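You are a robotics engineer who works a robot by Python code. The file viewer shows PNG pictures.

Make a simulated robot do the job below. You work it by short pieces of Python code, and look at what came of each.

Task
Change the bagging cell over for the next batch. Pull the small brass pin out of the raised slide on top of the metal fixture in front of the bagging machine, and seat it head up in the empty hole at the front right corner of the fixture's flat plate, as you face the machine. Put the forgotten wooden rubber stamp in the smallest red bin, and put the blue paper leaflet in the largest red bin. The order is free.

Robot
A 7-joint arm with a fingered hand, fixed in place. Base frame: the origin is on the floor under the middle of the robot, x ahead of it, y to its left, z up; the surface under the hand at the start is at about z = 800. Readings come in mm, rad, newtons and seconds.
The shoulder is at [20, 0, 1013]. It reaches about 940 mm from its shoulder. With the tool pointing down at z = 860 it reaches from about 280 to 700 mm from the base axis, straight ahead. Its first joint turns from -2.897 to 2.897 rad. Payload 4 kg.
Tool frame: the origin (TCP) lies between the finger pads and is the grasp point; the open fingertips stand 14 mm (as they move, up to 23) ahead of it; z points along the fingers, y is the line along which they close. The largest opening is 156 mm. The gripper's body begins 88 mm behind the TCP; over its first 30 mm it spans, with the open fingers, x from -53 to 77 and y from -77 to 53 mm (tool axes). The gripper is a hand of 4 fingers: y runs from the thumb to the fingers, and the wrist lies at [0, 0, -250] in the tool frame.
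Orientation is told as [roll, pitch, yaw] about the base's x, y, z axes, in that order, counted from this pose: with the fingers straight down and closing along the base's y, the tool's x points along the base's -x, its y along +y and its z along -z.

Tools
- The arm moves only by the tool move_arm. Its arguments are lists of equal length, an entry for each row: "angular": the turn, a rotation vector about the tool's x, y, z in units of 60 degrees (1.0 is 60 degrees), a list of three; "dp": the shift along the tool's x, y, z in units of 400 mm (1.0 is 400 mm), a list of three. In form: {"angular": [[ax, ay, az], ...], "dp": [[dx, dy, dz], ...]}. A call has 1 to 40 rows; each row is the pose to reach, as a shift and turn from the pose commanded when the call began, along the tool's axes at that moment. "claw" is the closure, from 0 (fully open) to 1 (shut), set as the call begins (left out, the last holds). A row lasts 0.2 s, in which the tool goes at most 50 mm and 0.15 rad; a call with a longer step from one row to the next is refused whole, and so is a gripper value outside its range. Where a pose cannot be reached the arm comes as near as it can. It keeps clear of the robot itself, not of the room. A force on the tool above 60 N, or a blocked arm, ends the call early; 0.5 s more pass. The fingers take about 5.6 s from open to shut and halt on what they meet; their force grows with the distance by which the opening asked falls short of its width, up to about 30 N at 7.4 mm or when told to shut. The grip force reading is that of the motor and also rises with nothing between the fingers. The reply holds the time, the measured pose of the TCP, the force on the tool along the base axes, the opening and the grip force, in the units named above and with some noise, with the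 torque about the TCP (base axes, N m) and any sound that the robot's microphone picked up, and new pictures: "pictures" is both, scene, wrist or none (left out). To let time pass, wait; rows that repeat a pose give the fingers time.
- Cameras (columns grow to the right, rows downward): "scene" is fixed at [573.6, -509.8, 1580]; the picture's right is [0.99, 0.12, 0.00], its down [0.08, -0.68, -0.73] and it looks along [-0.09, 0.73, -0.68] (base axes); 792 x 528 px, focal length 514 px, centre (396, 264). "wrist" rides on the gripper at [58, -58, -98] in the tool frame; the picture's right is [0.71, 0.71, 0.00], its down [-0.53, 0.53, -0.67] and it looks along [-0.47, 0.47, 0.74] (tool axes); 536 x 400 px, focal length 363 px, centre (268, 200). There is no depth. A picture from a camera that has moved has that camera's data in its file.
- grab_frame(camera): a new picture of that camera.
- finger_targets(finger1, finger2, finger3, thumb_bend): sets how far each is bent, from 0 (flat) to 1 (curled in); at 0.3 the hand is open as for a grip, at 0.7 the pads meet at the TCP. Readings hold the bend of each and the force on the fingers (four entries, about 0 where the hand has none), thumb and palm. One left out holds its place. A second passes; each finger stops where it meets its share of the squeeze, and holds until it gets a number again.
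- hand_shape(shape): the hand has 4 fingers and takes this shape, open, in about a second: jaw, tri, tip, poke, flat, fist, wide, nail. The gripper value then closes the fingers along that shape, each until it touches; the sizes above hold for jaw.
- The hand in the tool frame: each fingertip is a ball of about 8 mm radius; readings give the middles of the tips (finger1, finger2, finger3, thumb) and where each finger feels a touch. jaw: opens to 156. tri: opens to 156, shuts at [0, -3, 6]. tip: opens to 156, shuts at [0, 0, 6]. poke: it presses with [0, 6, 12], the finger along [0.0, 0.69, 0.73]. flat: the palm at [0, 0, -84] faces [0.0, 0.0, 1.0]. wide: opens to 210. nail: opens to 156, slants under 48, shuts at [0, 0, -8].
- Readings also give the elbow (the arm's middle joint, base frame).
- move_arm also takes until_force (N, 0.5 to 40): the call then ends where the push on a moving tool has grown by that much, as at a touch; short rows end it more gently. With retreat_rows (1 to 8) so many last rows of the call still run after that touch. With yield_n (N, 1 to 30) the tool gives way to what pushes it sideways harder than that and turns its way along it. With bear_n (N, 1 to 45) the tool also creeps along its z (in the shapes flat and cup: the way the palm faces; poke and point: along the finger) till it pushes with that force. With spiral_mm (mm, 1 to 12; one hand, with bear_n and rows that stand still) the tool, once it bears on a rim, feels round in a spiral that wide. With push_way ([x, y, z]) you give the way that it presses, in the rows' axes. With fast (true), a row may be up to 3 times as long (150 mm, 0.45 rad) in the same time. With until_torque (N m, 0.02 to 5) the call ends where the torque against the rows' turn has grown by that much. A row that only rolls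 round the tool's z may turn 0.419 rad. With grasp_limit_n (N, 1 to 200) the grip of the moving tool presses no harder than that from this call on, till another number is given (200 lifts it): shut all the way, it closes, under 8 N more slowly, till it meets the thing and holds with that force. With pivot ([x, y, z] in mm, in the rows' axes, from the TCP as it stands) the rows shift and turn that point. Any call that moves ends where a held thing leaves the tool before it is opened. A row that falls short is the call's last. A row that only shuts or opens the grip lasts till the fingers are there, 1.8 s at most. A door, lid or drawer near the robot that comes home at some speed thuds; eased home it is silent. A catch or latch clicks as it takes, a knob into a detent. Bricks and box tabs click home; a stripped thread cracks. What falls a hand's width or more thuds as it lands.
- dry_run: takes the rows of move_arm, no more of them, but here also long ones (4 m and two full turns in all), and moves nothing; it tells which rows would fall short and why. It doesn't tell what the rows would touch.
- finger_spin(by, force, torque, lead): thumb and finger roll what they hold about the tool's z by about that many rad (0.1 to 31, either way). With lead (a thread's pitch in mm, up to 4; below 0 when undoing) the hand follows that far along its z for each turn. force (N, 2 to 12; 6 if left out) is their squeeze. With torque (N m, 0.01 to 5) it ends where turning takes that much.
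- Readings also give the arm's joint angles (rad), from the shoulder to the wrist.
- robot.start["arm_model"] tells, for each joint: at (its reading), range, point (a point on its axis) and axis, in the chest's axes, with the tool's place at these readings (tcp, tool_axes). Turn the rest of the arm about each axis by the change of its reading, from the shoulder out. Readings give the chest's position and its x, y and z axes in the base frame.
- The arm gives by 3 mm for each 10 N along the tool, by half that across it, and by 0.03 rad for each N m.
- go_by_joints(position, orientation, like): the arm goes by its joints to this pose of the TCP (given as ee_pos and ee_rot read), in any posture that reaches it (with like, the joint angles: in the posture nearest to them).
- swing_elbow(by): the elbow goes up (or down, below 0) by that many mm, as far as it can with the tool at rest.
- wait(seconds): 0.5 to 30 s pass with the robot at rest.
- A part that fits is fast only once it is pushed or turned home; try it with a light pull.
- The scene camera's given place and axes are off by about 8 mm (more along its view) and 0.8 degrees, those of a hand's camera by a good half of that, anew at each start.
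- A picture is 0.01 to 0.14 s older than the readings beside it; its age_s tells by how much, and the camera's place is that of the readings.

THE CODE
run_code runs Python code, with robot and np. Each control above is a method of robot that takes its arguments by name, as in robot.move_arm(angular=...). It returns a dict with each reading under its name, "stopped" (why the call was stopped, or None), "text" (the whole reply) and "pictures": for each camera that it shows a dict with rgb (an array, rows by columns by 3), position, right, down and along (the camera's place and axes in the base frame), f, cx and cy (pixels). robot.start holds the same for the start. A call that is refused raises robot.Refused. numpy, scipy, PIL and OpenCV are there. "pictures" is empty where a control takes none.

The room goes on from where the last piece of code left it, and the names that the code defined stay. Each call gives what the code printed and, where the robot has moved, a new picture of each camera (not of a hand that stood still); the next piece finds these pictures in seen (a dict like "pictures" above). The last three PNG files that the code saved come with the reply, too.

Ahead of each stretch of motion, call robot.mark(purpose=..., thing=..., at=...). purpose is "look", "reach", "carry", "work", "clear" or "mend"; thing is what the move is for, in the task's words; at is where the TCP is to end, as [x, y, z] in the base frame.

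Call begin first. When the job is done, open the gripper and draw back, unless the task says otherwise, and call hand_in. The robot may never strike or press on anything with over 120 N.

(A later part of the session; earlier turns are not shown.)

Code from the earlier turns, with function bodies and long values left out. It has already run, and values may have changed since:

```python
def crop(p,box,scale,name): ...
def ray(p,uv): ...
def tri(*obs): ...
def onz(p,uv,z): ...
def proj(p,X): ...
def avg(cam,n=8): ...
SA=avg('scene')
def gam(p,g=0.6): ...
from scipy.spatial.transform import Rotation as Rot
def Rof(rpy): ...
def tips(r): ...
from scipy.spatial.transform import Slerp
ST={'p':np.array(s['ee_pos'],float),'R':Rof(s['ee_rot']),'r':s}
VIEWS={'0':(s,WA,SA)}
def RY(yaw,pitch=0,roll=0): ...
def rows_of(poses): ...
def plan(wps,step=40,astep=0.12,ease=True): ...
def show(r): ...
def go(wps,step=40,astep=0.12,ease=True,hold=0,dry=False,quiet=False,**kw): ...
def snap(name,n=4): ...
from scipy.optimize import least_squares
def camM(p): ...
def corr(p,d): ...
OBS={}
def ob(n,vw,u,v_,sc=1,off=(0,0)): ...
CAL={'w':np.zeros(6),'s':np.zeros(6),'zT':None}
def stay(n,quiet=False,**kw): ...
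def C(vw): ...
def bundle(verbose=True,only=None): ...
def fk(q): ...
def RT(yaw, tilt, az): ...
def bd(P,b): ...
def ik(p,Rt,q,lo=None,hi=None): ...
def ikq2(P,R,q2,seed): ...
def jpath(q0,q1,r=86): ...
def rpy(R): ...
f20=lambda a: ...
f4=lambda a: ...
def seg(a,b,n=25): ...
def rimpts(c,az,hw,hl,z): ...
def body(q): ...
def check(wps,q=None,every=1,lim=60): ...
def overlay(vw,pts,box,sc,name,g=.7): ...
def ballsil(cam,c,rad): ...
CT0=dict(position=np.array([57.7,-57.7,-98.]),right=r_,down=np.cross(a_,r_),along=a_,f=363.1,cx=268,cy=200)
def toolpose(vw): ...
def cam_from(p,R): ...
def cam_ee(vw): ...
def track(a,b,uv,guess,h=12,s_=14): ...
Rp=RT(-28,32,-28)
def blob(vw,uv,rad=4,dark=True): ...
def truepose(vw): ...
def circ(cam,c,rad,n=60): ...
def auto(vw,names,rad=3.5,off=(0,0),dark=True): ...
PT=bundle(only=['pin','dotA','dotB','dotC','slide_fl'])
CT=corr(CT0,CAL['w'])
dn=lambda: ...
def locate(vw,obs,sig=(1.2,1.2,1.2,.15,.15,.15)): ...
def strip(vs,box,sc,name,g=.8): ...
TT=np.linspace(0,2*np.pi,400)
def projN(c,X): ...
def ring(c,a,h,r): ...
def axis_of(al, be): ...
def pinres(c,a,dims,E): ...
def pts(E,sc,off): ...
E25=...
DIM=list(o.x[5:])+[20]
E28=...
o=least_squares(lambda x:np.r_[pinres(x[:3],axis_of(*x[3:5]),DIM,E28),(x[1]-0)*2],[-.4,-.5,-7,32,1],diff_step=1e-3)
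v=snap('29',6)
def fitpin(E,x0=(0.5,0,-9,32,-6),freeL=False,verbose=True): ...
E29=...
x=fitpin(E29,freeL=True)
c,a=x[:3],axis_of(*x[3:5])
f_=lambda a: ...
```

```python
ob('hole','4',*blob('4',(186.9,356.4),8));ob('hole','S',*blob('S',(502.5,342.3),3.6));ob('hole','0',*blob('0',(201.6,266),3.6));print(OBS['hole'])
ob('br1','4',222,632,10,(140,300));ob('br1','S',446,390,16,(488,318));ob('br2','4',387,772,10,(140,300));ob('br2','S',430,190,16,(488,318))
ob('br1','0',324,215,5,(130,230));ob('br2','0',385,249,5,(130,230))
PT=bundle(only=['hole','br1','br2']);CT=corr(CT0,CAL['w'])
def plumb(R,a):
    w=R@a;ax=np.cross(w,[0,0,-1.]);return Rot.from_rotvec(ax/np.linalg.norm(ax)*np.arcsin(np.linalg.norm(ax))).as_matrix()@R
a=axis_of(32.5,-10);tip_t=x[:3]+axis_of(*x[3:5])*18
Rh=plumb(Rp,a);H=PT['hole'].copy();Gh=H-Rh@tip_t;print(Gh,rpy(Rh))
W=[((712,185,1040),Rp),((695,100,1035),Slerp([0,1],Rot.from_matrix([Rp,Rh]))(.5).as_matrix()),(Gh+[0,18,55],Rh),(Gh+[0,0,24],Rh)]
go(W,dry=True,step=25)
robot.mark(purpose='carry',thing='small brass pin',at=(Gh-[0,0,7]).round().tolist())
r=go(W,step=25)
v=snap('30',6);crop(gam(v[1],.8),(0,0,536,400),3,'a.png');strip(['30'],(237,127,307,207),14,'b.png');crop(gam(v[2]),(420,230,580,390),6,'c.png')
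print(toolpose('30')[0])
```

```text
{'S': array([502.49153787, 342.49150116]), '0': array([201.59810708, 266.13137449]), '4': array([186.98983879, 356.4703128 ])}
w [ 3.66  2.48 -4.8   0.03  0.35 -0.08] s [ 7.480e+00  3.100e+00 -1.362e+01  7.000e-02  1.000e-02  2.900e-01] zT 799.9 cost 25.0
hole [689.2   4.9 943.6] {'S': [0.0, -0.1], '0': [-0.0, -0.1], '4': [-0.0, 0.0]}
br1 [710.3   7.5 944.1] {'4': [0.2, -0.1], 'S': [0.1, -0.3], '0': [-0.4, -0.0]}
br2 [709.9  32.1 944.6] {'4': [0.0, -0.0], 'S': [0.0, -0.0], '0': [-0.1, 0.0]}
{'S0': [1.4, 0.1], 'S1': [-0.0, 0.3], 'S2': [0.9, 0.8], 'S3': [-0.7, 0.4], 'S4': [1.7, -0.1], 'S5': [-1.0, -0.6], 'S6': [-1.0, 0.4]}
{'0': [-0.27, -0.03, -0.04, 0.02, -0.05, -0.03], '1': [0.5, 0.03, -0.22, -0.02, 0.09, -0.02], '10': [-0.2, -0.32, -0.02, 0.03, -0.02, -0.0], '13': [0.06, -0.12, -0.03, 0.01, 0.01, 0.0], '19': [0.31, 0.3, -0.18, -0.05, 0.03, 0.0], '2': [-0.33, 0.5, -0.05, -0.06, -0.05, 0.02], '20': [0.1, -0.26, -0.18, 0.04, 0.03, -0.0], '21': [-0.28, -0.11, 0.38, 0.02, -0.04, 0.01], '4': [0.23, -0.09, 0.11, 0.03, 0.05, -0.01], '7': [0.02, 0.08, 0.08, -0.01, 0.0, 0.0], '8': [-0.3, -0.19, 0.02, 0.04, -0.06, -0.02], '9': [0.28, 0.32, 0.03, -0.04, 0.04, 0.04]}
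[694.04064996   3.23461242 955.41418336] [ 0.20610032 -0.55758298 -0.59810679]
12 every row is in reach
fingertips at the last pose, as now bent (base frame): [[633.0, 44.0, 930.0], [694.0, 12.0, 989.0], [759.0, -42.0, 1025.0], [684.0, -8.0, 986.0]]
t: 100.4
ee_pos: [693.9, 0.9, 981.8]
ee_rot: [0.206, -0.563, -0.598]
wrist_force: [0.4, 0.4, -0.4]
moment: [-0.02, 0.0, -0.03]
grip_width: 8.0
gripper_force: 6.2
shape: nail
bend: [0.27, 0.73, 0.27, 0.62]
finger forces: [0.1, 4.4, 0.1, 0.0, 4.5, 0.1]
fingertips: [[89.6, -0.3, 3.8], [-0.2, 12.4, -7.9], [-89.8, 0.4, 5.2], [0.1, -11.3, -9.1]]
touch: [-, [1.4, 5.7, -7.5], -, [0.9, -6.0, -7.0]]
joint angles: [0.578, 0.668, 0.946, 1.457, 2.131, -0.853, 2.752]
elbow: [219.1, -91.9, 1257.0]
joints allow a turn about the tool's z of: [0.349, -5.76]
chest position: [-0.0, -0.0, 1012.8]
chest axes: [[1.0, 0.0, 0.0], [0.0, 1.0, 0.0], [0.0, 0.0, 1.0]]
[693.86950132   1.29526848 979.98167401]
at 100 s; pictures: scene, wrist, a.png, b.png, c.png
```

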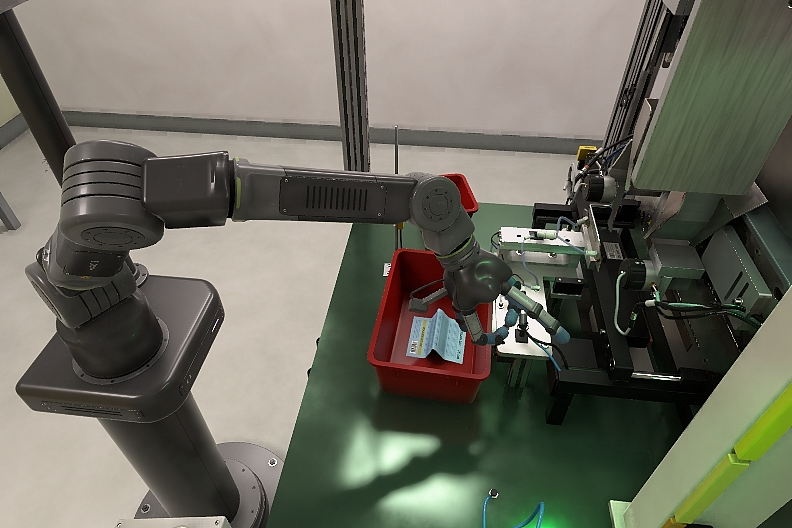

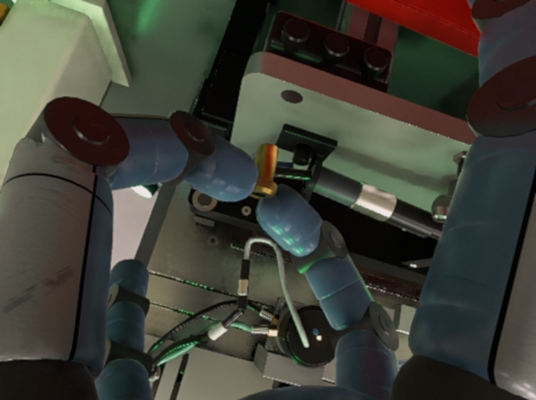

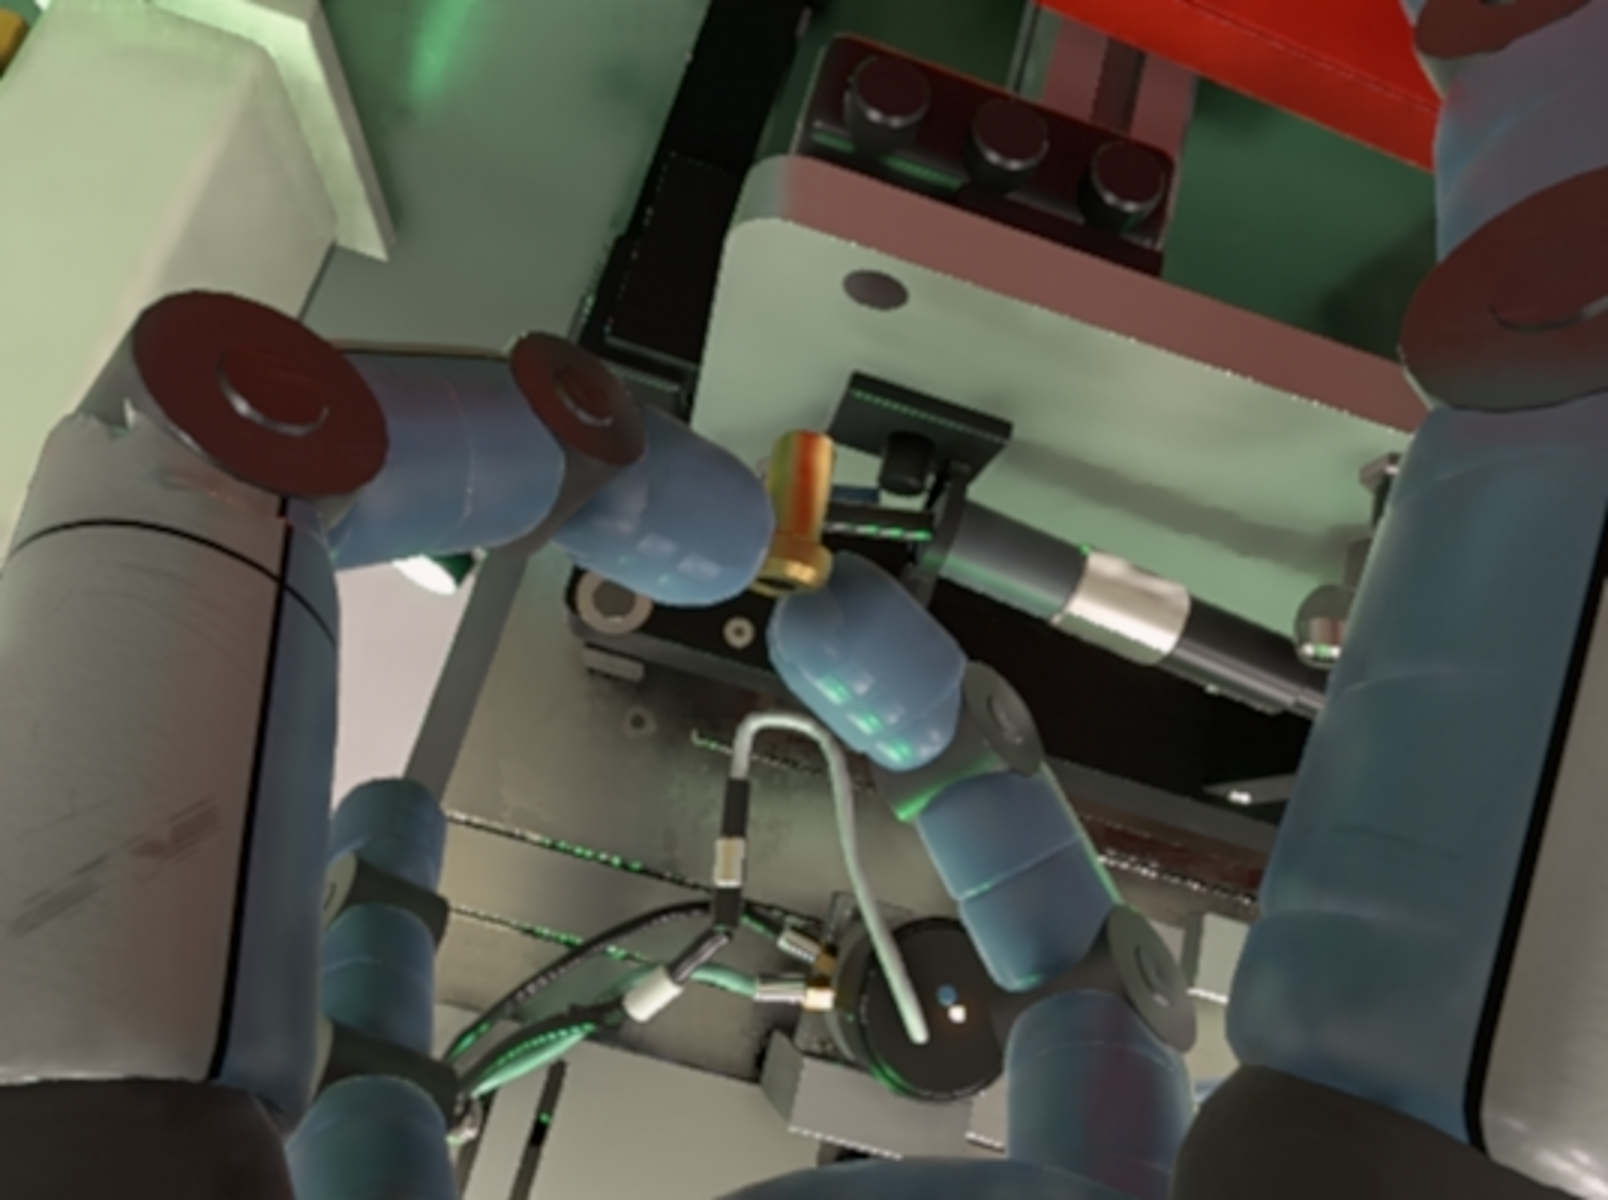

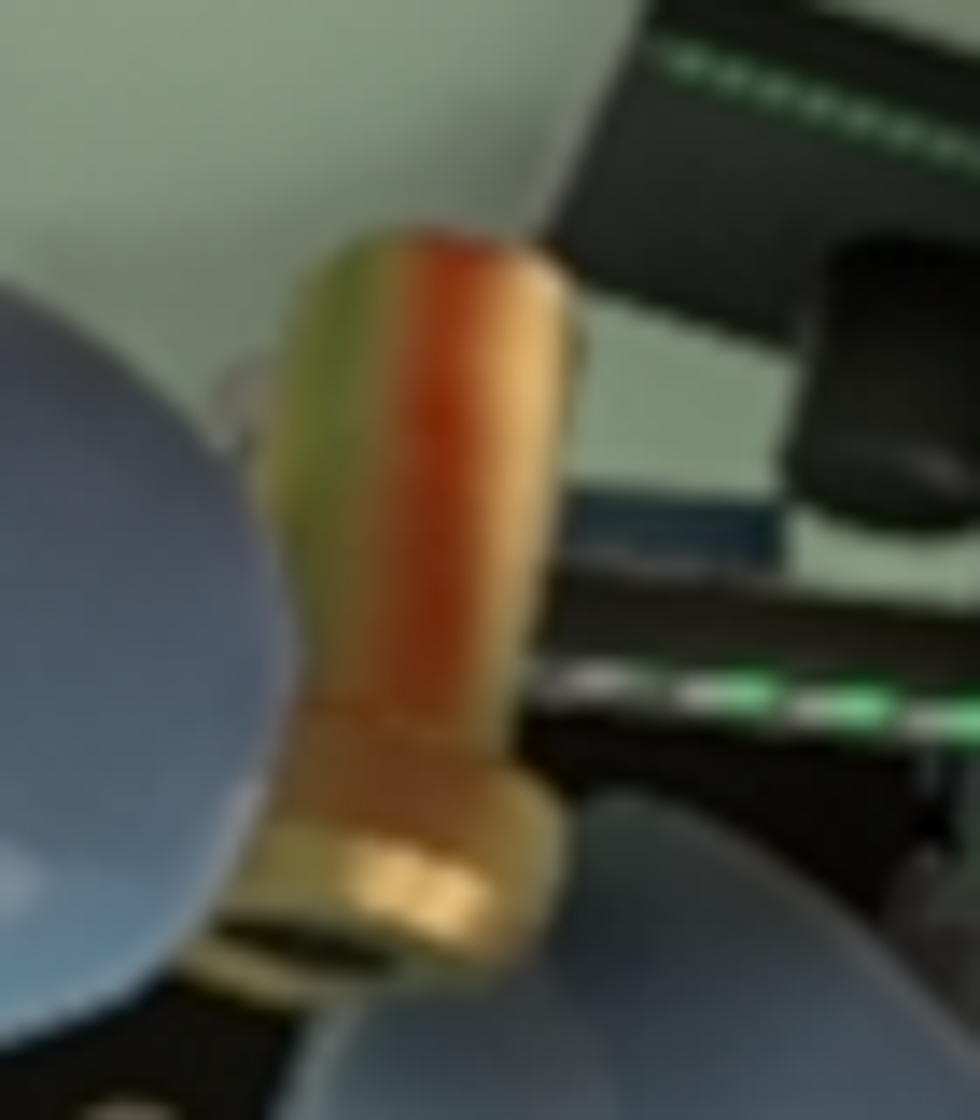

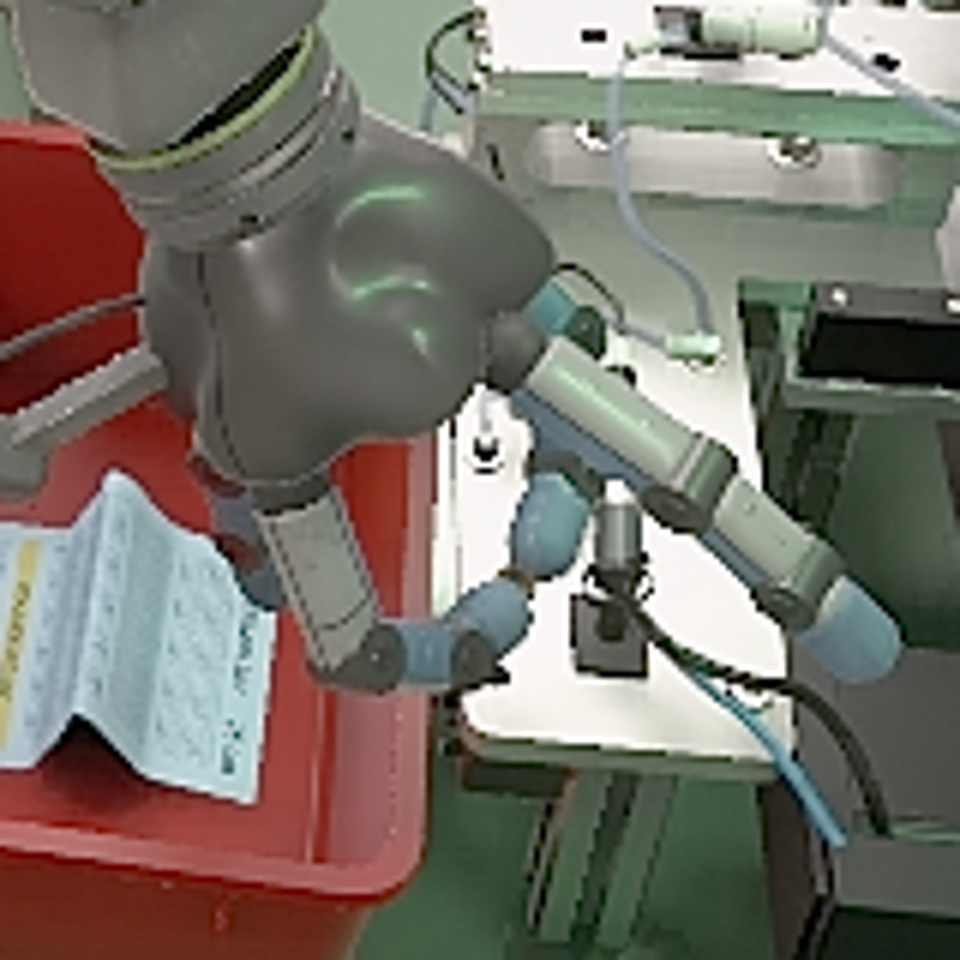

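```python
E30=pts({'c':[(310,943)],'top':[(290,885),(400,918),(470,965),(195,970),(320,1008)],'bot':[(320,697),(430,735),(510,768),(555,810)],'side':[(568,860),(540,940)],'shank':[(580,380),(555,560),(525,710),(285,320),(258,470)],'end':[(370,232),(430,225),(500,238)]},14,(237,127))
x=fitpin(E30,freeL=True);x=fitpin(E30)
ob('hole','30',*blob('30',(292,96.5),14));ob('br1','30',855,371,3);ob('br2','30',1013,425,3)
PT=bundle(only=['hole','br1','br2']);CT=corr(CT0,CAL['w'])
p,R=truepose('30');c,a=x[:3],axis_of(*x[3:5]);tipw=p+R@(c+a*18)
print('true',p,'cmd',ST['p'],'tip',tipw,'axis',R@a,'hole',PT['hole'],'d',PT['hole']-tipw)
print('hole dia',np.linalg.norm(onz(C('30'),(843/3,283/3),943.7)-onz(C('30'),(908/3,297/3),943.7)))
```

```text
pin [  1.28   0.43  -8.43  29.93 -11.65   3.94  18.07] sd [0.3 0.3 0.4 0.8 0.6 0.1 0.2] [-0.5  0.4 -0.1 -0.   0.1 -0.  -0.  -0.3  0.4  0.1  0.4  0.2 -0.5 -0.7
  0.3  0.5  0.3 -0.3  0.4 -0.1 -0.3  0.2]
pin [  1.52   0.18  -8.75  30.96 -12.28] sd [0.2 0.2 0.4 0.6 0.5] [-0.5  0.2 -0.2 -0.1  0.1 -0.3 -0.4 -0.3  0.4  0.2  0.5  0.2 -0.5 -0.9
  0.1  0.3 -0.  -0.6  0.2 -0.4 -0.6 -0.2]
w [ 3.43  2.47 -5.12  0.01  0.37 -0.11] s [ 7.470e+00  2.850e+00 -1.384e+01  6.000e-02  1.000e-02  2.600e-01] zT 800.1 cost 25.7
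hole [689.6   5.2 943.9] {'S': [0.2, -0.3], '0': [0.1, 0.1], '4': [-0.0, 0.1], '30': [-0.0, -0.1]}
br1 [710.2   7.1 944.7] {'4': [0.2, -0.1], 'S': [0.1, -0.3], '0': [-0.5, 0.0], '30': [0.0, 0.0]}
br2 [709.8  31.8 945.2] {'4': [0.0, 0.0], 'S': [0.0, -0.0], '0': [-0.1, 0.1], '30': [0.0, -0.0]}
{'S0': [1.4, 0.1], 'S1': [-0.0, 0.4], 'S2': [0.8, 0.8], 'S3': [-0.8, 0.5], 'S4': [1.7, -0.1], 'S5': [-1.0, -0.5], 'S6': [-1.0, 0.4]}
{'0': [-0.28, -0.01, -0.01, 0.02, -0.06, -0.03], '1': [0.49, 0.05, -0.2, -0.02, 0.09, -0.02], '10': [-0.16, -0.32, -0.02, 0.03, -0.01, 0.0], '13': [0.08, -0.14, -0.03, 0.02, 0.01, 0.0], '19': [0.35, 0.37, -0.17, -0.05, 0.04, -0.0], '2': [-0.36, 0.53, -0.03, -0.07, -0.05, 0.02], '20': [0.07, -0.15, -0.14, 0.02, 0.03, -0.0], '21': [-0.31, 0.0, 0.41, 0.01, -0.04, 0.01], '30': [-0.04, -0.4, -0.1, 0.04, -0.0, -0.01], '4': [0.22, -0.01, 0.07, 0.01, 0.05, -0.02], '7': [0.05, 0.07, 0.08, -0.0, 0.01, 0.01], '8': [-0.29, -0.2, 0.02, 0.04, -0.06, -0.02], '9': [0.29, 0.32, 0.03, -0.05, 0.05, 0.04]}
true [693.65381692   1.09370627 979.56572533] cmd [694.04064996   3.23461242 979.41418336] tip [688.05090611   2.16801013 968.05128537] axis [ 0.00927954 -0.05031924 -0.99869007] hole [689.58945933   5.21458253 943.89773632] d [  1.53855322   3.0465724  -24.15354905]
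hole dia 8.570297544426339
at 100 s; pictures: none, as the robot has not moved
```

```python
r=go([(ST['p']+[1.3,2.0,-20.5],None)],step=6)
v=snap('31',6);crop(gam(v[1],.8),(200,60,380,240),6,'a.png');strip(['31'],(237,117,307,207),12,'b.png')
print(toolpose('31')[0])
```

```text
t: 101.9
ee_pos: [695.3, 4.5, 960.2]
ee_rot: [0.206, -0.561, -0.598]
wrist_force: [0.6, -0.9, 0.0]
moment: [0.01, 0.01, 0.01]
grip_width: 8.0
gripper_force: 6.1
shape: nail
bend: [0.27, 0.73, 0.27, 0.62]
finger forces: [0.0, 4.4, 0.0, 0.0, 4.5, 0.1]
fingertips: [[89.6, -0.3, 3.8], [-0.2, 12.4, -7.9], [-89.8, 0.4, 5.2], [0.1, -11.3, -9.1]]
touch: [-, [1.1, 6.1, -7.5], -, [1.3, -6.1, -7.2]]
joint angles: [0.557, 0.688, 0.918, 1.473, 2.101, -0.822, 2.787]
elbow: [224.5, -93.4, 1252.7]
joints allow a turn about the tool's z of: [0.524, -5.76]
chest position: [-0.0, -0.0, 1012.8]
chest axes: [[1.0, 0.0, 0.0], [0.0, 1.0, 0.0], [0.0, 0.0, 1.0]]
[696.00806706   3.39207773 959.12300064]
at 102 s; pictures: scene, wrist, a.png, b.png
```

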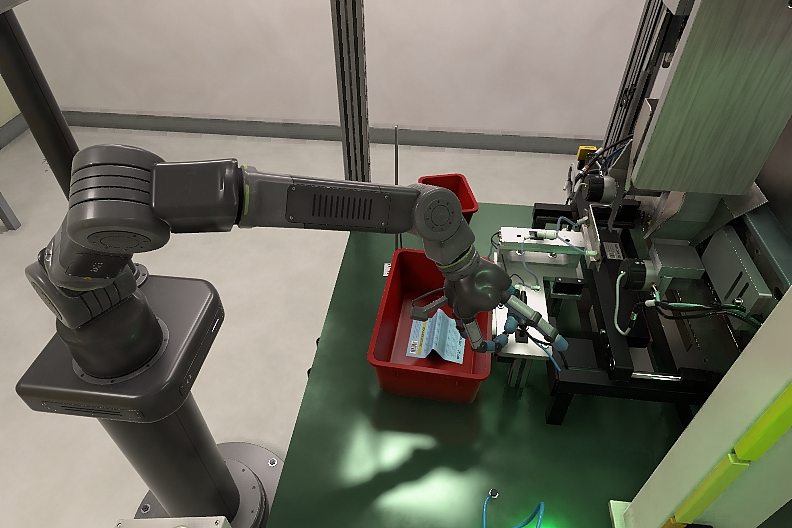

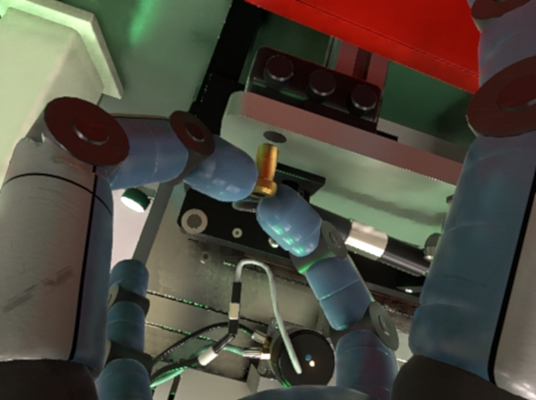

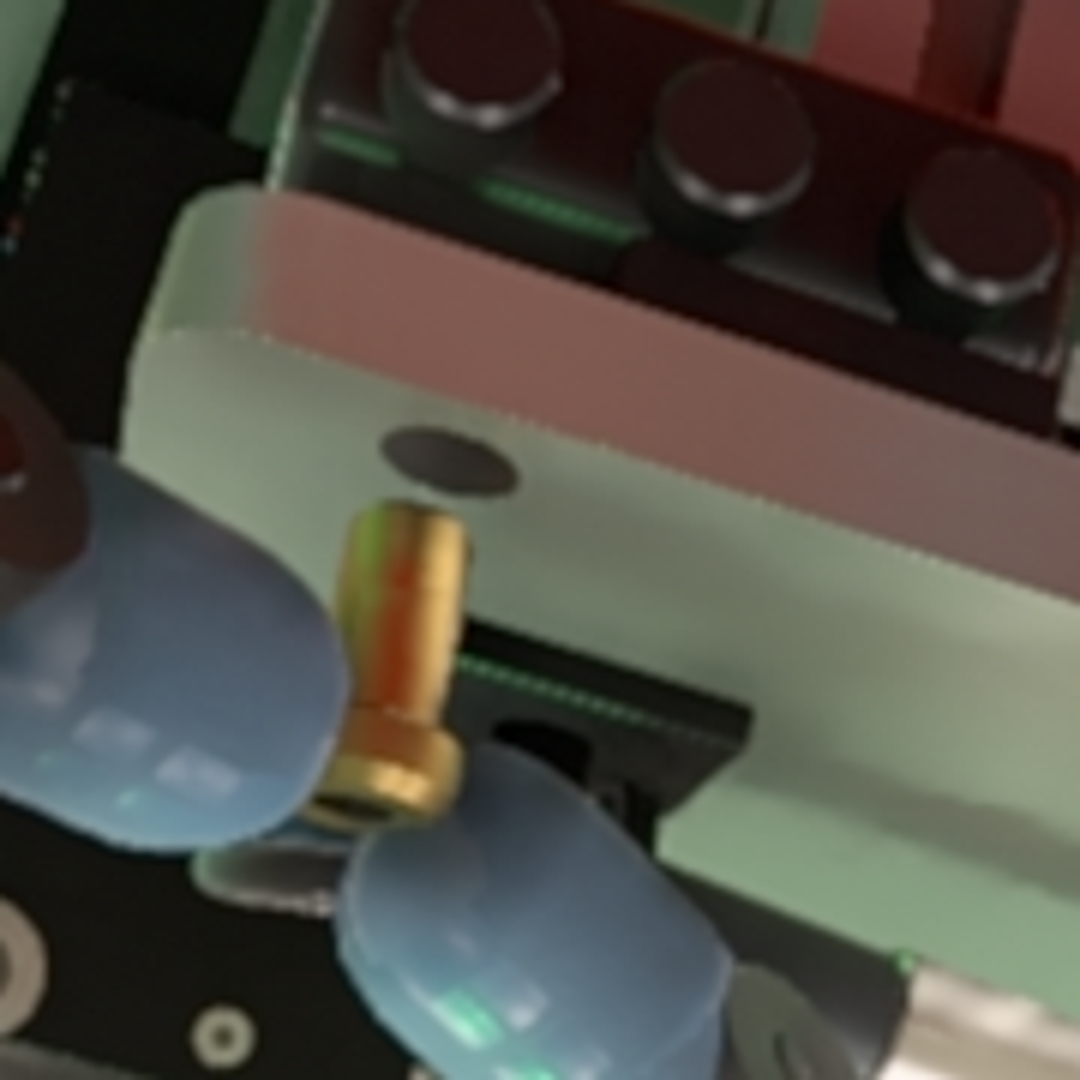

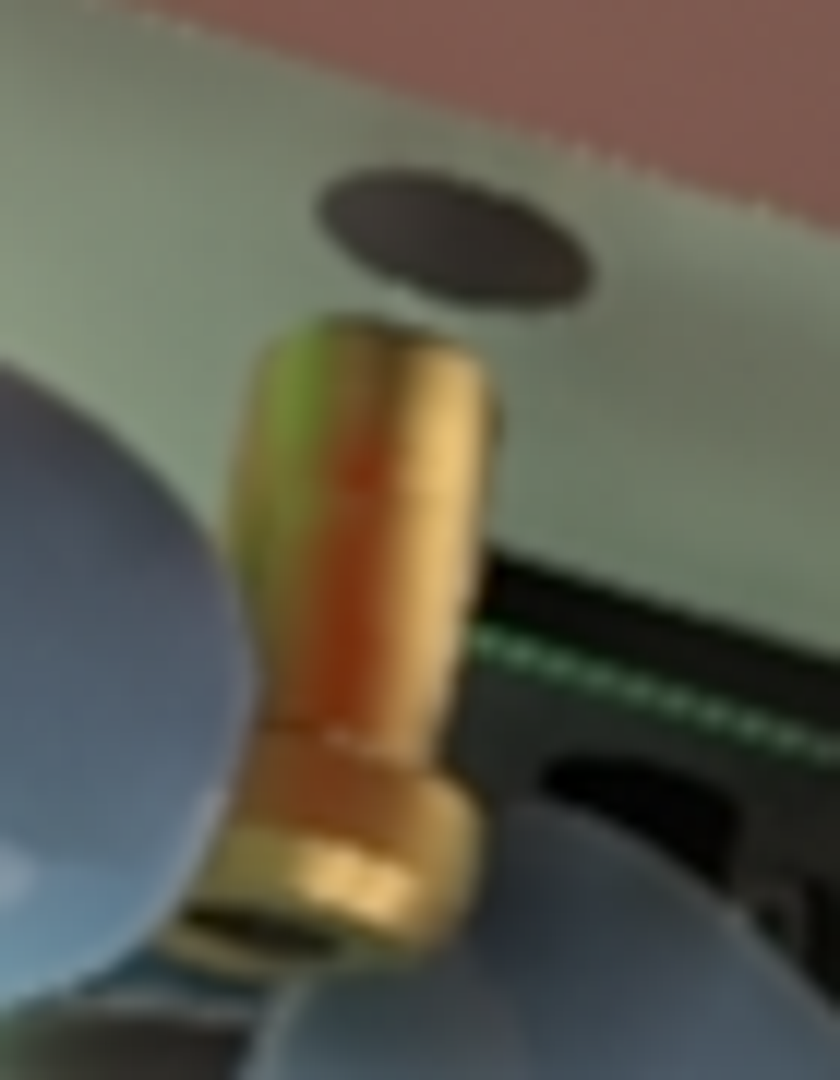

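```python
E31=pts({'c':[(262,932)],'top':[(250,883),(340,910),(400,950),(165,950),(270,985)],'bot':[(280,725),(370,748),(435,775),(475,810)],'side':[(485,860),(462,925)],'shank':[(490,500),(470,620),(447,730),(228,500),(222,540)]},12,(237,117))
x=fitpin(E31)
ob('hole','31',*blob('31',(275,137),13.0)*0+np.array([237+456/12,117+240/12]));ob('br2','31',757,705,6,(200,60))
for i,(a_,b_) in enumerate([((888,88),(478,42)),((1011,131),(737,127)),((1129,174),(983,218))]): ob(f'kb{i}','30',*a_,3);ob(f'kb{i}','31',*b_,6,(200,60))
ob('ring2','30',738,632,3);ob('ring2','31',224,1036,6,(200,60));ob('foot','30',388,260,3);ob('foot','31',122,98)
PT=bundle(only=['hole','br2','kb0','kb1','kb2','ring2','foot']);CT=corr(CT0,CAL['w']);x=fitpin(E31)
p,R=truepose('31');c,a=x[:3],axis_of(*x[3:5]);tipw=p+R@(c+a*18)
print('true',p,'cmd',ST['p'],'tip',tipw,'axis',R@a,'hole',PT['hole'],'d',PT['hole']-tipw)
cam=C('31');vd=PT['hole']-cam['position'];print('view',vd/np.linalg.norm(vd))
overlay('31',[(projN(CT,ring(c,a,h,rr))[::4],(255,0,0)) for h,rr in[(0,DIM[0]),(DIM[2],DIM[1]),(18,3.4)]]+[(circ(cam,PT['hole'],4.3),(255,255,0)),(circ(cam,[tipw[0],tipw[1],PT['hole'][2]],3.4),(0,255,255))],(237,117,307,207),12,'a.png')
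```

```text
pin [  0.93   0.45  -8.21  30.18 -11.23] sd [0.3 0.2 0.4 0.8 0.7] [-0.3  0.2  0.2  0.1  0.2  0.  -0.1  0.1 -0.  -0.3 -0.1  0.2 -0.5 -0.7
 -0.1  0.  -0.3 -0.6  0.2]
w [ 4.19  4.05 -6.01  0.34  0.19 -0.11] s [  7.78   1.17 -14.65  -0.05  -0.02   0.06] zT 800.3 cost 361.1
hole [689.7   5.3 943.7] {'S': [-0.0, 0.1], '0': [0.1, -0.4], '4': [-0.0, 0.2], '30': [-0.5, 0.2], '31': [0.5, -0.2]}
foot [ 888.7 -130.   854.6] {'S': [24.0, -34.7], '0': [0.3, 38.0], '30': [0.4, -3.4], '31': [-1.3, -0.4]}
br2 [710.3  32.3 944.4] {'4': [-0.0, -0.2], 'S': [0.0, 0.5], '0': [-0.1, -0.4], '30': [0.3, -0.2], '31': [-0.2, 0.5]}
kb0 [ 6.796e+02 -9.000e-01  9.223e+02] {'30': [0.2, 0.1], '31': [-0.2, -0.1]}
kb1 [680.6  15.7 921.3] {'30': [-0.1, -0.0], '31': [0.1, 0.0]}
kb2 [679.2  31.5 922.8] {'30': [-0.3, -0.1], '31': [0.3, 0.1]}
ring2 [838.2   7.2 954. ] {'30': [0.1, 0.0], '31': [-0.1, -0.0]}
{'S0': [1.5, -0.1], 'S1': [-0.0, 0.6], 'S2': [0.3, 0.4], 'S3': [-1.4, 0.8], 'S4': [1.9, -0.3], 'S5': [-1.0, -0.5], 'S6': [-0.8, 0.5]}
{'0': [-0.07, 0.22, 0.02, -0.16, 0.02, -0.11], '1': [0.28, 0.19, -0.11, -0.05, 0.07, -0.07], '10': [-0.21, -0.85, -0.05, 0.07, -0.02, 0.0], '13': [0.16, -0.21, -0.04, 0.03, 0.03, -0.0], '19': [0.44, 0.67, -0.0, -0.11, 0.06, 0.0], '2': [-0.75, 0.29, 0.06, -0.05, -0.1, 0.01], '20': [0.03, -0.24, -0.19, 0.0, 0.02, -0.02], '21': [-0.35, -0.14, 0.37, 0.02, -0.04, 0.01], '30': [-0.28, -0.34, 0.18, 0.35, 0.02, 0.11], '31': [0.14, 0.24, -0.86, 0.06, -0.27, 0.02], '4': [0.25, -0.19, 0.17, 0.05, 0.06, -0.01], '7': [0.18, 0.12, 0.12, -0.02, 0.05, 0.01], '8': [-0.18, -0.1, 0.01, 0.02, -0.04, -0.01], '9': [0.38, 0.37, 0.04, -0.06, 0.07, 0.04]}
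pin [  1.39   0.49  -9.85  30.53 -11.47] sd [0.3 0.2 0.4 0.8 0.6] [-0.3  0.2  0.1  0.1  0.2  0.1 -0.1  0.1 -0.  -0.3 -0.   0.2 -0.5 -0.7
 -0.1  0.  -0.4 -0.7  0.3]
true [695.26992182   2.86716452 959.60075586] cmd [695.34064996   5.23461242 958.91418336] tip [689.54320594   4.44778882 949.11689433] axis [ 0.0221063  -0.04346341 -0.99881041] hole [689.68443171   5.32374156 943.74491797] d [ 0.14122577  0.87595274 -5.37197636]
view [ 0.89191543  0.05693941 -0.44860313]
at 102 s; pictures: a.png
```

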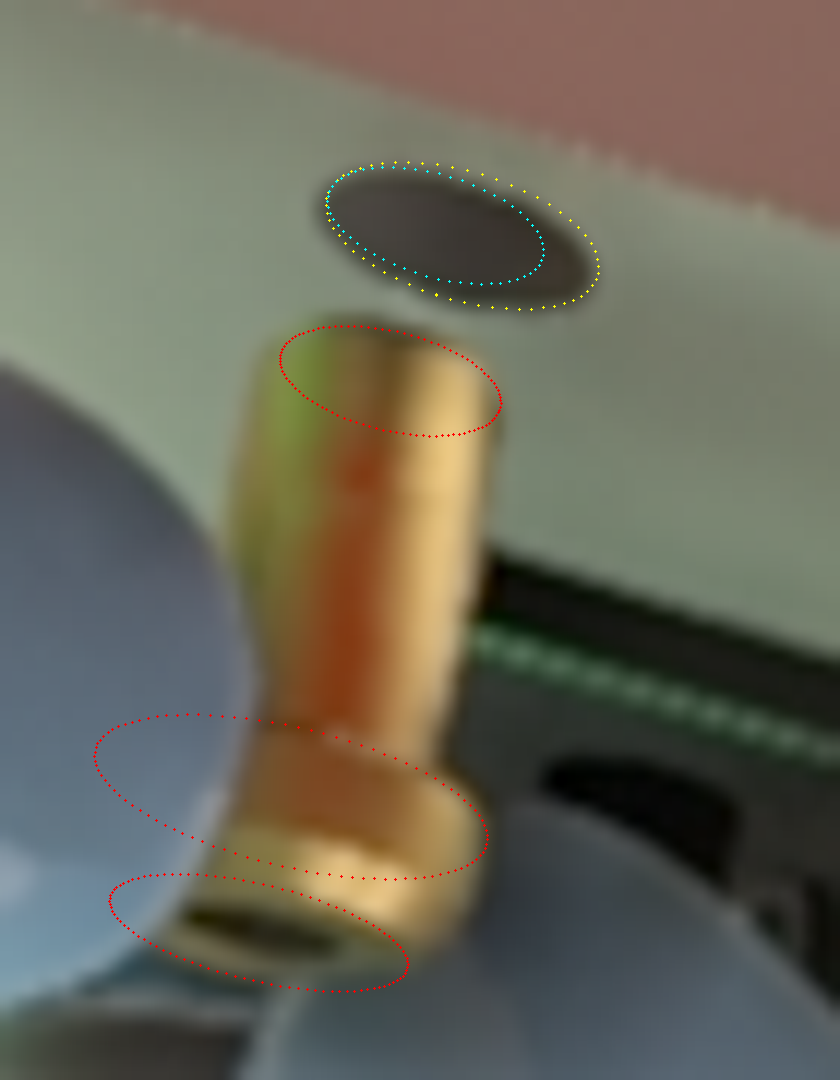

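```python
OBS['foot2']={k:OBS['foot'].pop(k) for k in('30','31')};CAL['v']={};CAL['w']=np.array([3.43,2.47,-5.12,.01,.37,-.11])
PT=bundle(only=['hole','br2','foot2']);CT=corr(CT0,CAL['w']);x=fitpin(E31)
p,R=truepose('31');c,a=x[:3],axis_of(*x[3:5]);tipw=p+R@(c+a*18)
print('true',p,'cmd',ST['p'],'tip',tipw,'axis',R@a,'hole',PT['hole'],'d',PT['hole']-tipw)
cam=C('31')
overlay('31',[(projN(CT,ring(c,a,h,rr))[::4],(255,0,0)) for h,rr in[(0,DIM[0]),(DIM[2],DIM[1]),(18,3.4)]]+[(circ(cam,PT['hole'],4.3),(255,255,0)),(circ(cam,[tipw[0],tipw[1],PT['hole'][2]],3.4),(0,255,255))],(237,117,307,207),12,'a.png')
```

```text
w [ 3.45  2.59 -5.12  0.04  0.37 -0.08] s [  7.78   2.94 -13.99   0.07  -0.     0.28] zT 800.1 cost 29.0
hole [689.6   5.2 943.7] {'S': [0.2, -0.2], '0': [0.1, 0.1], '4': [-0.0, 0.2], '30': [-0.5, 0.0], '31': [0.4, -0.2]}
br2 [710.2  32.1 944.5] {'4': [0.0, -0.3], 'S': [0.1, 0.1], '0': [-0.1, -0.0], '30': [0.3, -0.4], '31': [-0.2, 0.6]}
foot2 [1007.8 -171.5  800.4] {'30': [0.0, 0.0], '31': [-0.0, -0.0]}
{'S0': [1.4, 0.1], 'S1': [-0.1, 0.4], 'S2': [0.8, 0.7], 'S3': [-0.8, 0.4], 'S4': [1.7, -0.1], 'S5': [-1.1, -0.5], 'S6': [-1.0, 0.4]}
{'0': [-0.28, -0.01, -0.01, 0.02, -0.06, -0.03], '1': [0.49, 0.03, -0.2, -0.02, 0.09, -0.02], '10': [-0.16, -0.33, -0.02, 0.03, -0.01, 0.0], '13': [0.08, -0.14, -0.03, 0.02, 0.01, 0.0], '19': [0.31, 0.36, -0.17, -0.06, 0.03, -0.0], '2': [-0.34, 0.47, -0.03, -0.06, -0.05, 0.02], '20': [0.09, -0.18, -0.14, 0.03, 0.03, -0.0], '21': [-0.28, -0.04, 0.4, 0.01, -0.04, 0.01], '30': [0.03, -0.66, 0.1, 0.05, 0.05, -0.03], '31': [-0.07, 0.45, -0.25, -0.03, -0.05, 0.03], '4': [0.21, -0.09, 0.12, 0.03, 0.05, -0.01], '7': [0.04, 0.08, 0.08, -0.01, 0.01, 0.0], '8': [-0.3, -0.19, 0.02, 0.04, -0.06, -0.02], '9': [0.28, 0.33, 0.03, -0.05, 0.04, 0.04]}
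pin [  0.94   0.46  -8.32  30.24 -11.22] sd [0.3 0.2 0.4 0.8 0.7] [-0.3  0.2  0.2  0.1  0.2  0.  -0.1  0.1 -0.  -0.3 -0.1  0.2 -0.5 -0.7
 -0.1  0.  -0.3 -0.6  0.2]
true [695.93001716   3.35348461 959.72163471] cmd [695.34064996   5.23461242 958.91418336] tip [691.45161256   4.51867078 948.2035953 ] axis [ 0.02901076 -0.0405224  -0.99875738] hole [689.634226     5.23336813 943.73601677] d [-1.81738655  0.71469734 -4.46757853]
at 102 s; pictures: a.png
```

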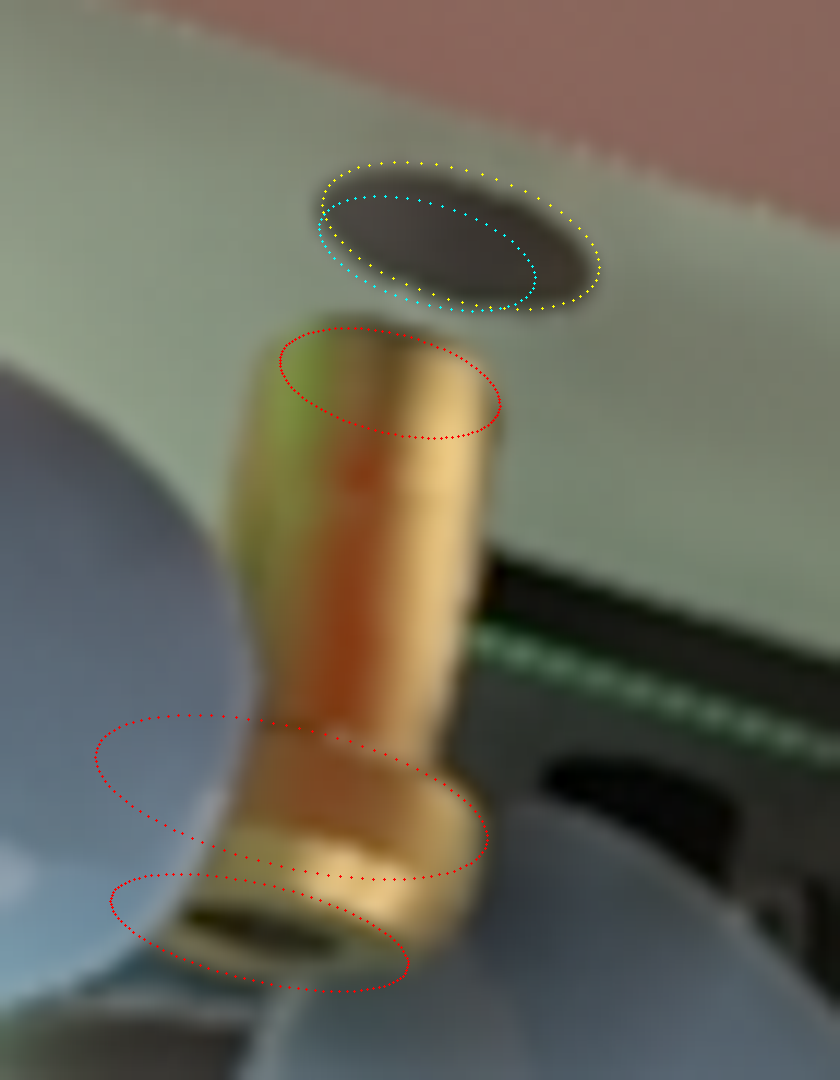

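```python
robot.mark(purpose='carry',thing='small brass pin',at=[694.5,6,949])
P0=ST['p'].copy()
r=go([(P0+[-0.9,0.9,-2.2],None),(P0+[-0.9,0.9,-6.3],None)],step=0.9,ease=False,until_force=1.5)
v=snap('32',6);crop(gam(v[1],.8),(200,80,380,260),6,'a.png');strip(['31','32'],(237,117,307,207),10,'b.png')
print(toolpose('32')[0])
```

```text
t: 103.7
ee_pos: [693.6, 4.5, 954.6]
ee_rot: [0.206, -0.561, -0.598]
wrist_force: [-0.3, 0.3, 1.2]
moment: [0.0, 0.02, 0.03]
grip_width: 8.1
gripper_force: 6.0
shape: nail
bend: [0.27, 0.74, 0.27, 0.62]
finger forces: [0.0, 4.3, 0.0, 0.1, 4.4, 0.1]
fingertips: [[89.6, -0.3, 3.8], [-0.6, 11.0, -8.2], [-89.8, 0.4, 5.2], [0.1, -11.8, -7.3]]
touch: [-, [0.4, 5.5, -7.0], -, [0.6, -6.2, -7.7]]
joint angles: [0.559, 0.686, 0.911, 1.491, 2.094, -0.808, 2.801]
elbow: [226.0, -93.4, 1249.6]
joints allow a turn about the tool's z of: [0.524, -5.76]
chest position: [-0.0, -0.0, 1012.8]
chest axes: [[1.0, 0.0, 0.0], [0.0, 1.0, 0.0], [0.0, 0.0, 1.0]]
[693.04710054   3.48639029 954.23820457]
at 104 s; pictures: scene, wrist, a.png, b.png
```

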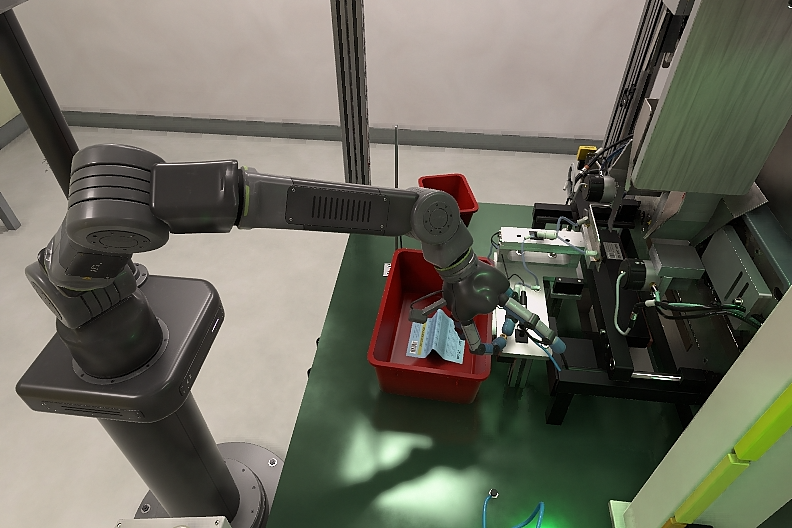

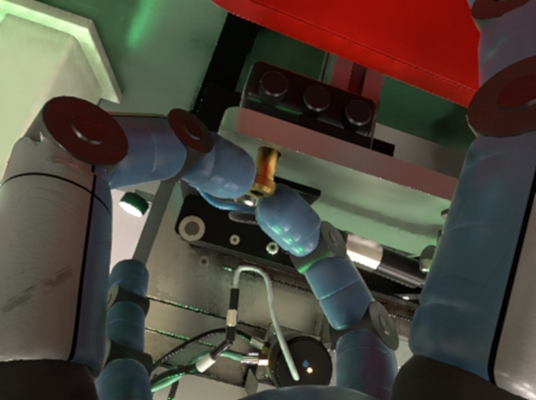

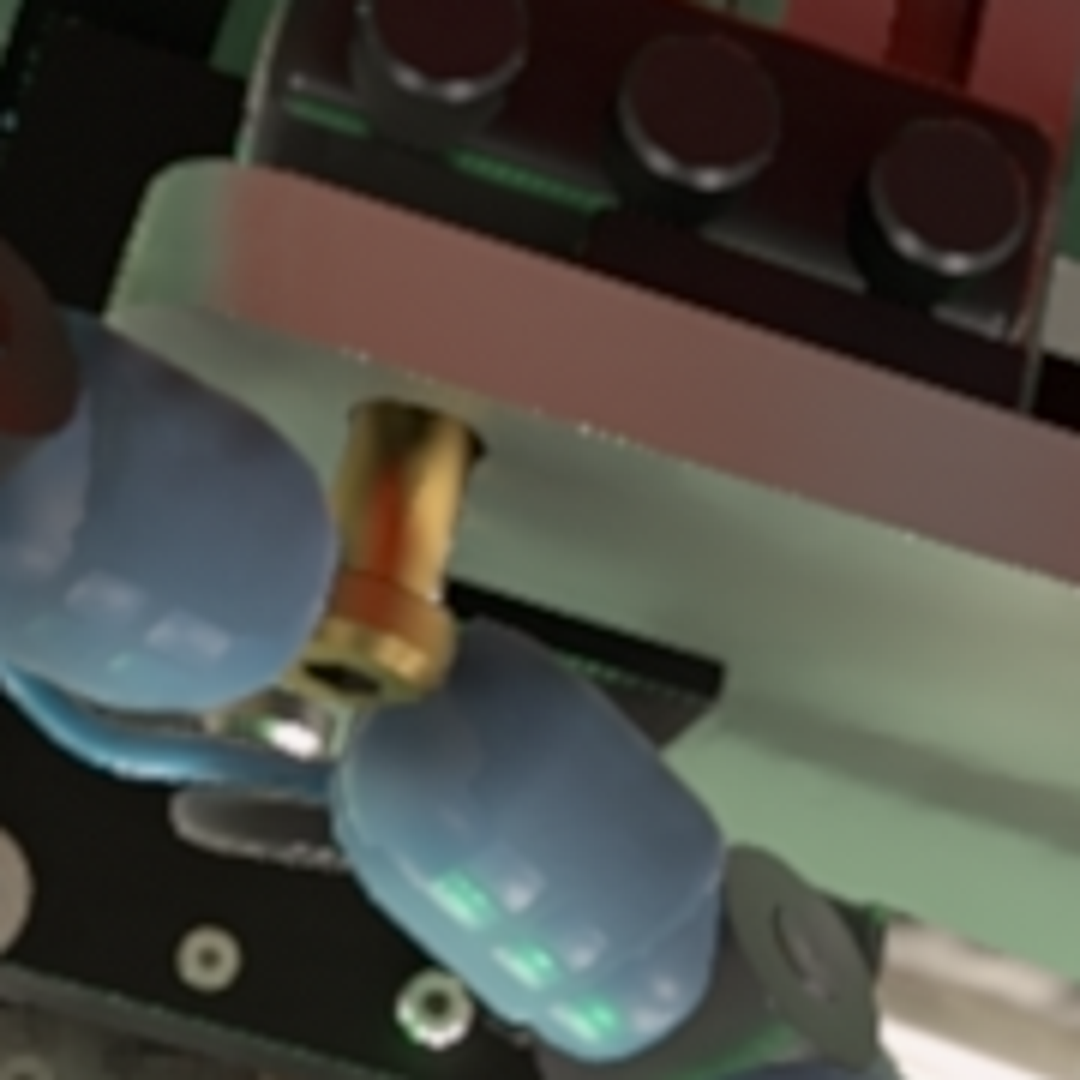

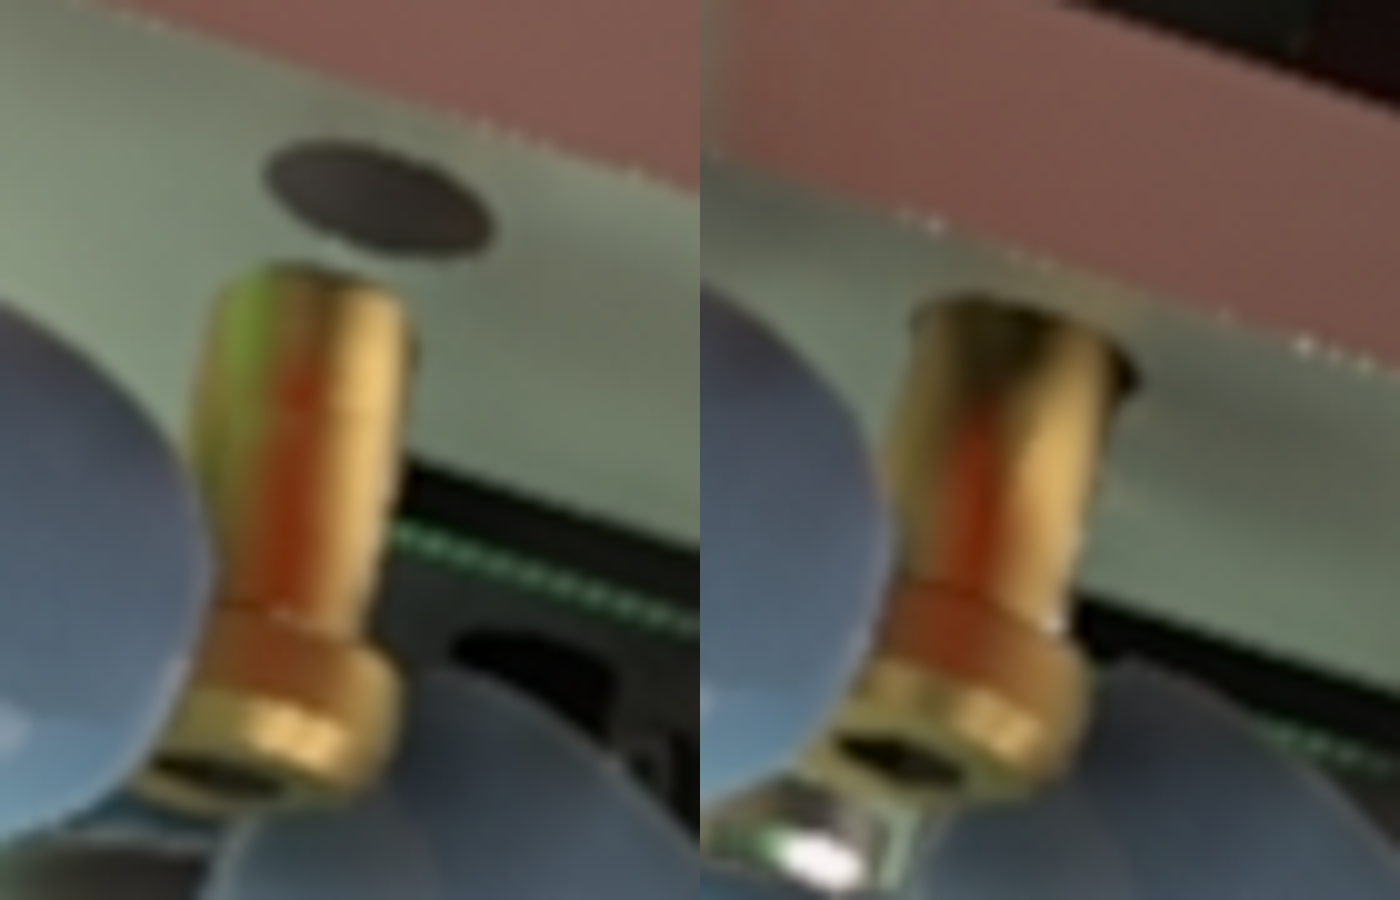

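```python
P0=ST['p'].copy()
r=go([(P0+[1.0,0.5,-1.2],None),(P0+[1.1,0.5,-6.5],None)],step=0.9,ease=False,until_force=2.5)
v=snap('33',6);crop(gam(v[1],.8),(180,80,380,260),6,'a.png');strip(['32','33'],(237,117,307,207),10,'b.png')
print(toolpose('33')[0])
```

```text
t: 105.7
ee_pos: [694.4, 4.8, 948.6]
ee_rot: [0.206, -0.561, -0.598]
wrist_force: [-0.4, -0.6, 1.8]
moment: [-0.03, -0.05, 0.0]
grip_width: 8.3
gripper_force: 6.0
shape: nail
bend: [0.27, 0.74, 0.27, 0.62]
finger forces: [0.0, 2.4, 0.0, 0.1, 2.7, 0.0]
fingertips: [[89.6, -0.3, 3.8], [-0.1, 9.9, -8.7], [-89.8, 0.4, 5.2], [0.1, -11.7, -8.6]]
touch: [-, [3.4, 6.1, -4.4], -, [2.1, -6.3, -7.1]]
joint angles: [0.56, 0.705, 0.925, 1.492, 2.063, -0.812, 2.82]
elbow: [228.4, -98.1, 1244.4]
joints allow a turn about the tool's z of: [0.175, -5.934]
chest position: [-0.0, -0.0, 1012.8]
chest axes: [[1.0, 0.0, 0.0], [0.0, 1.0, 0.0], [0.0, 0.0, 1.0]]
[693.92138901   4.94663276 948.52523089]
at 106 s; pictures: scene, wrist, a.png, b.png
```

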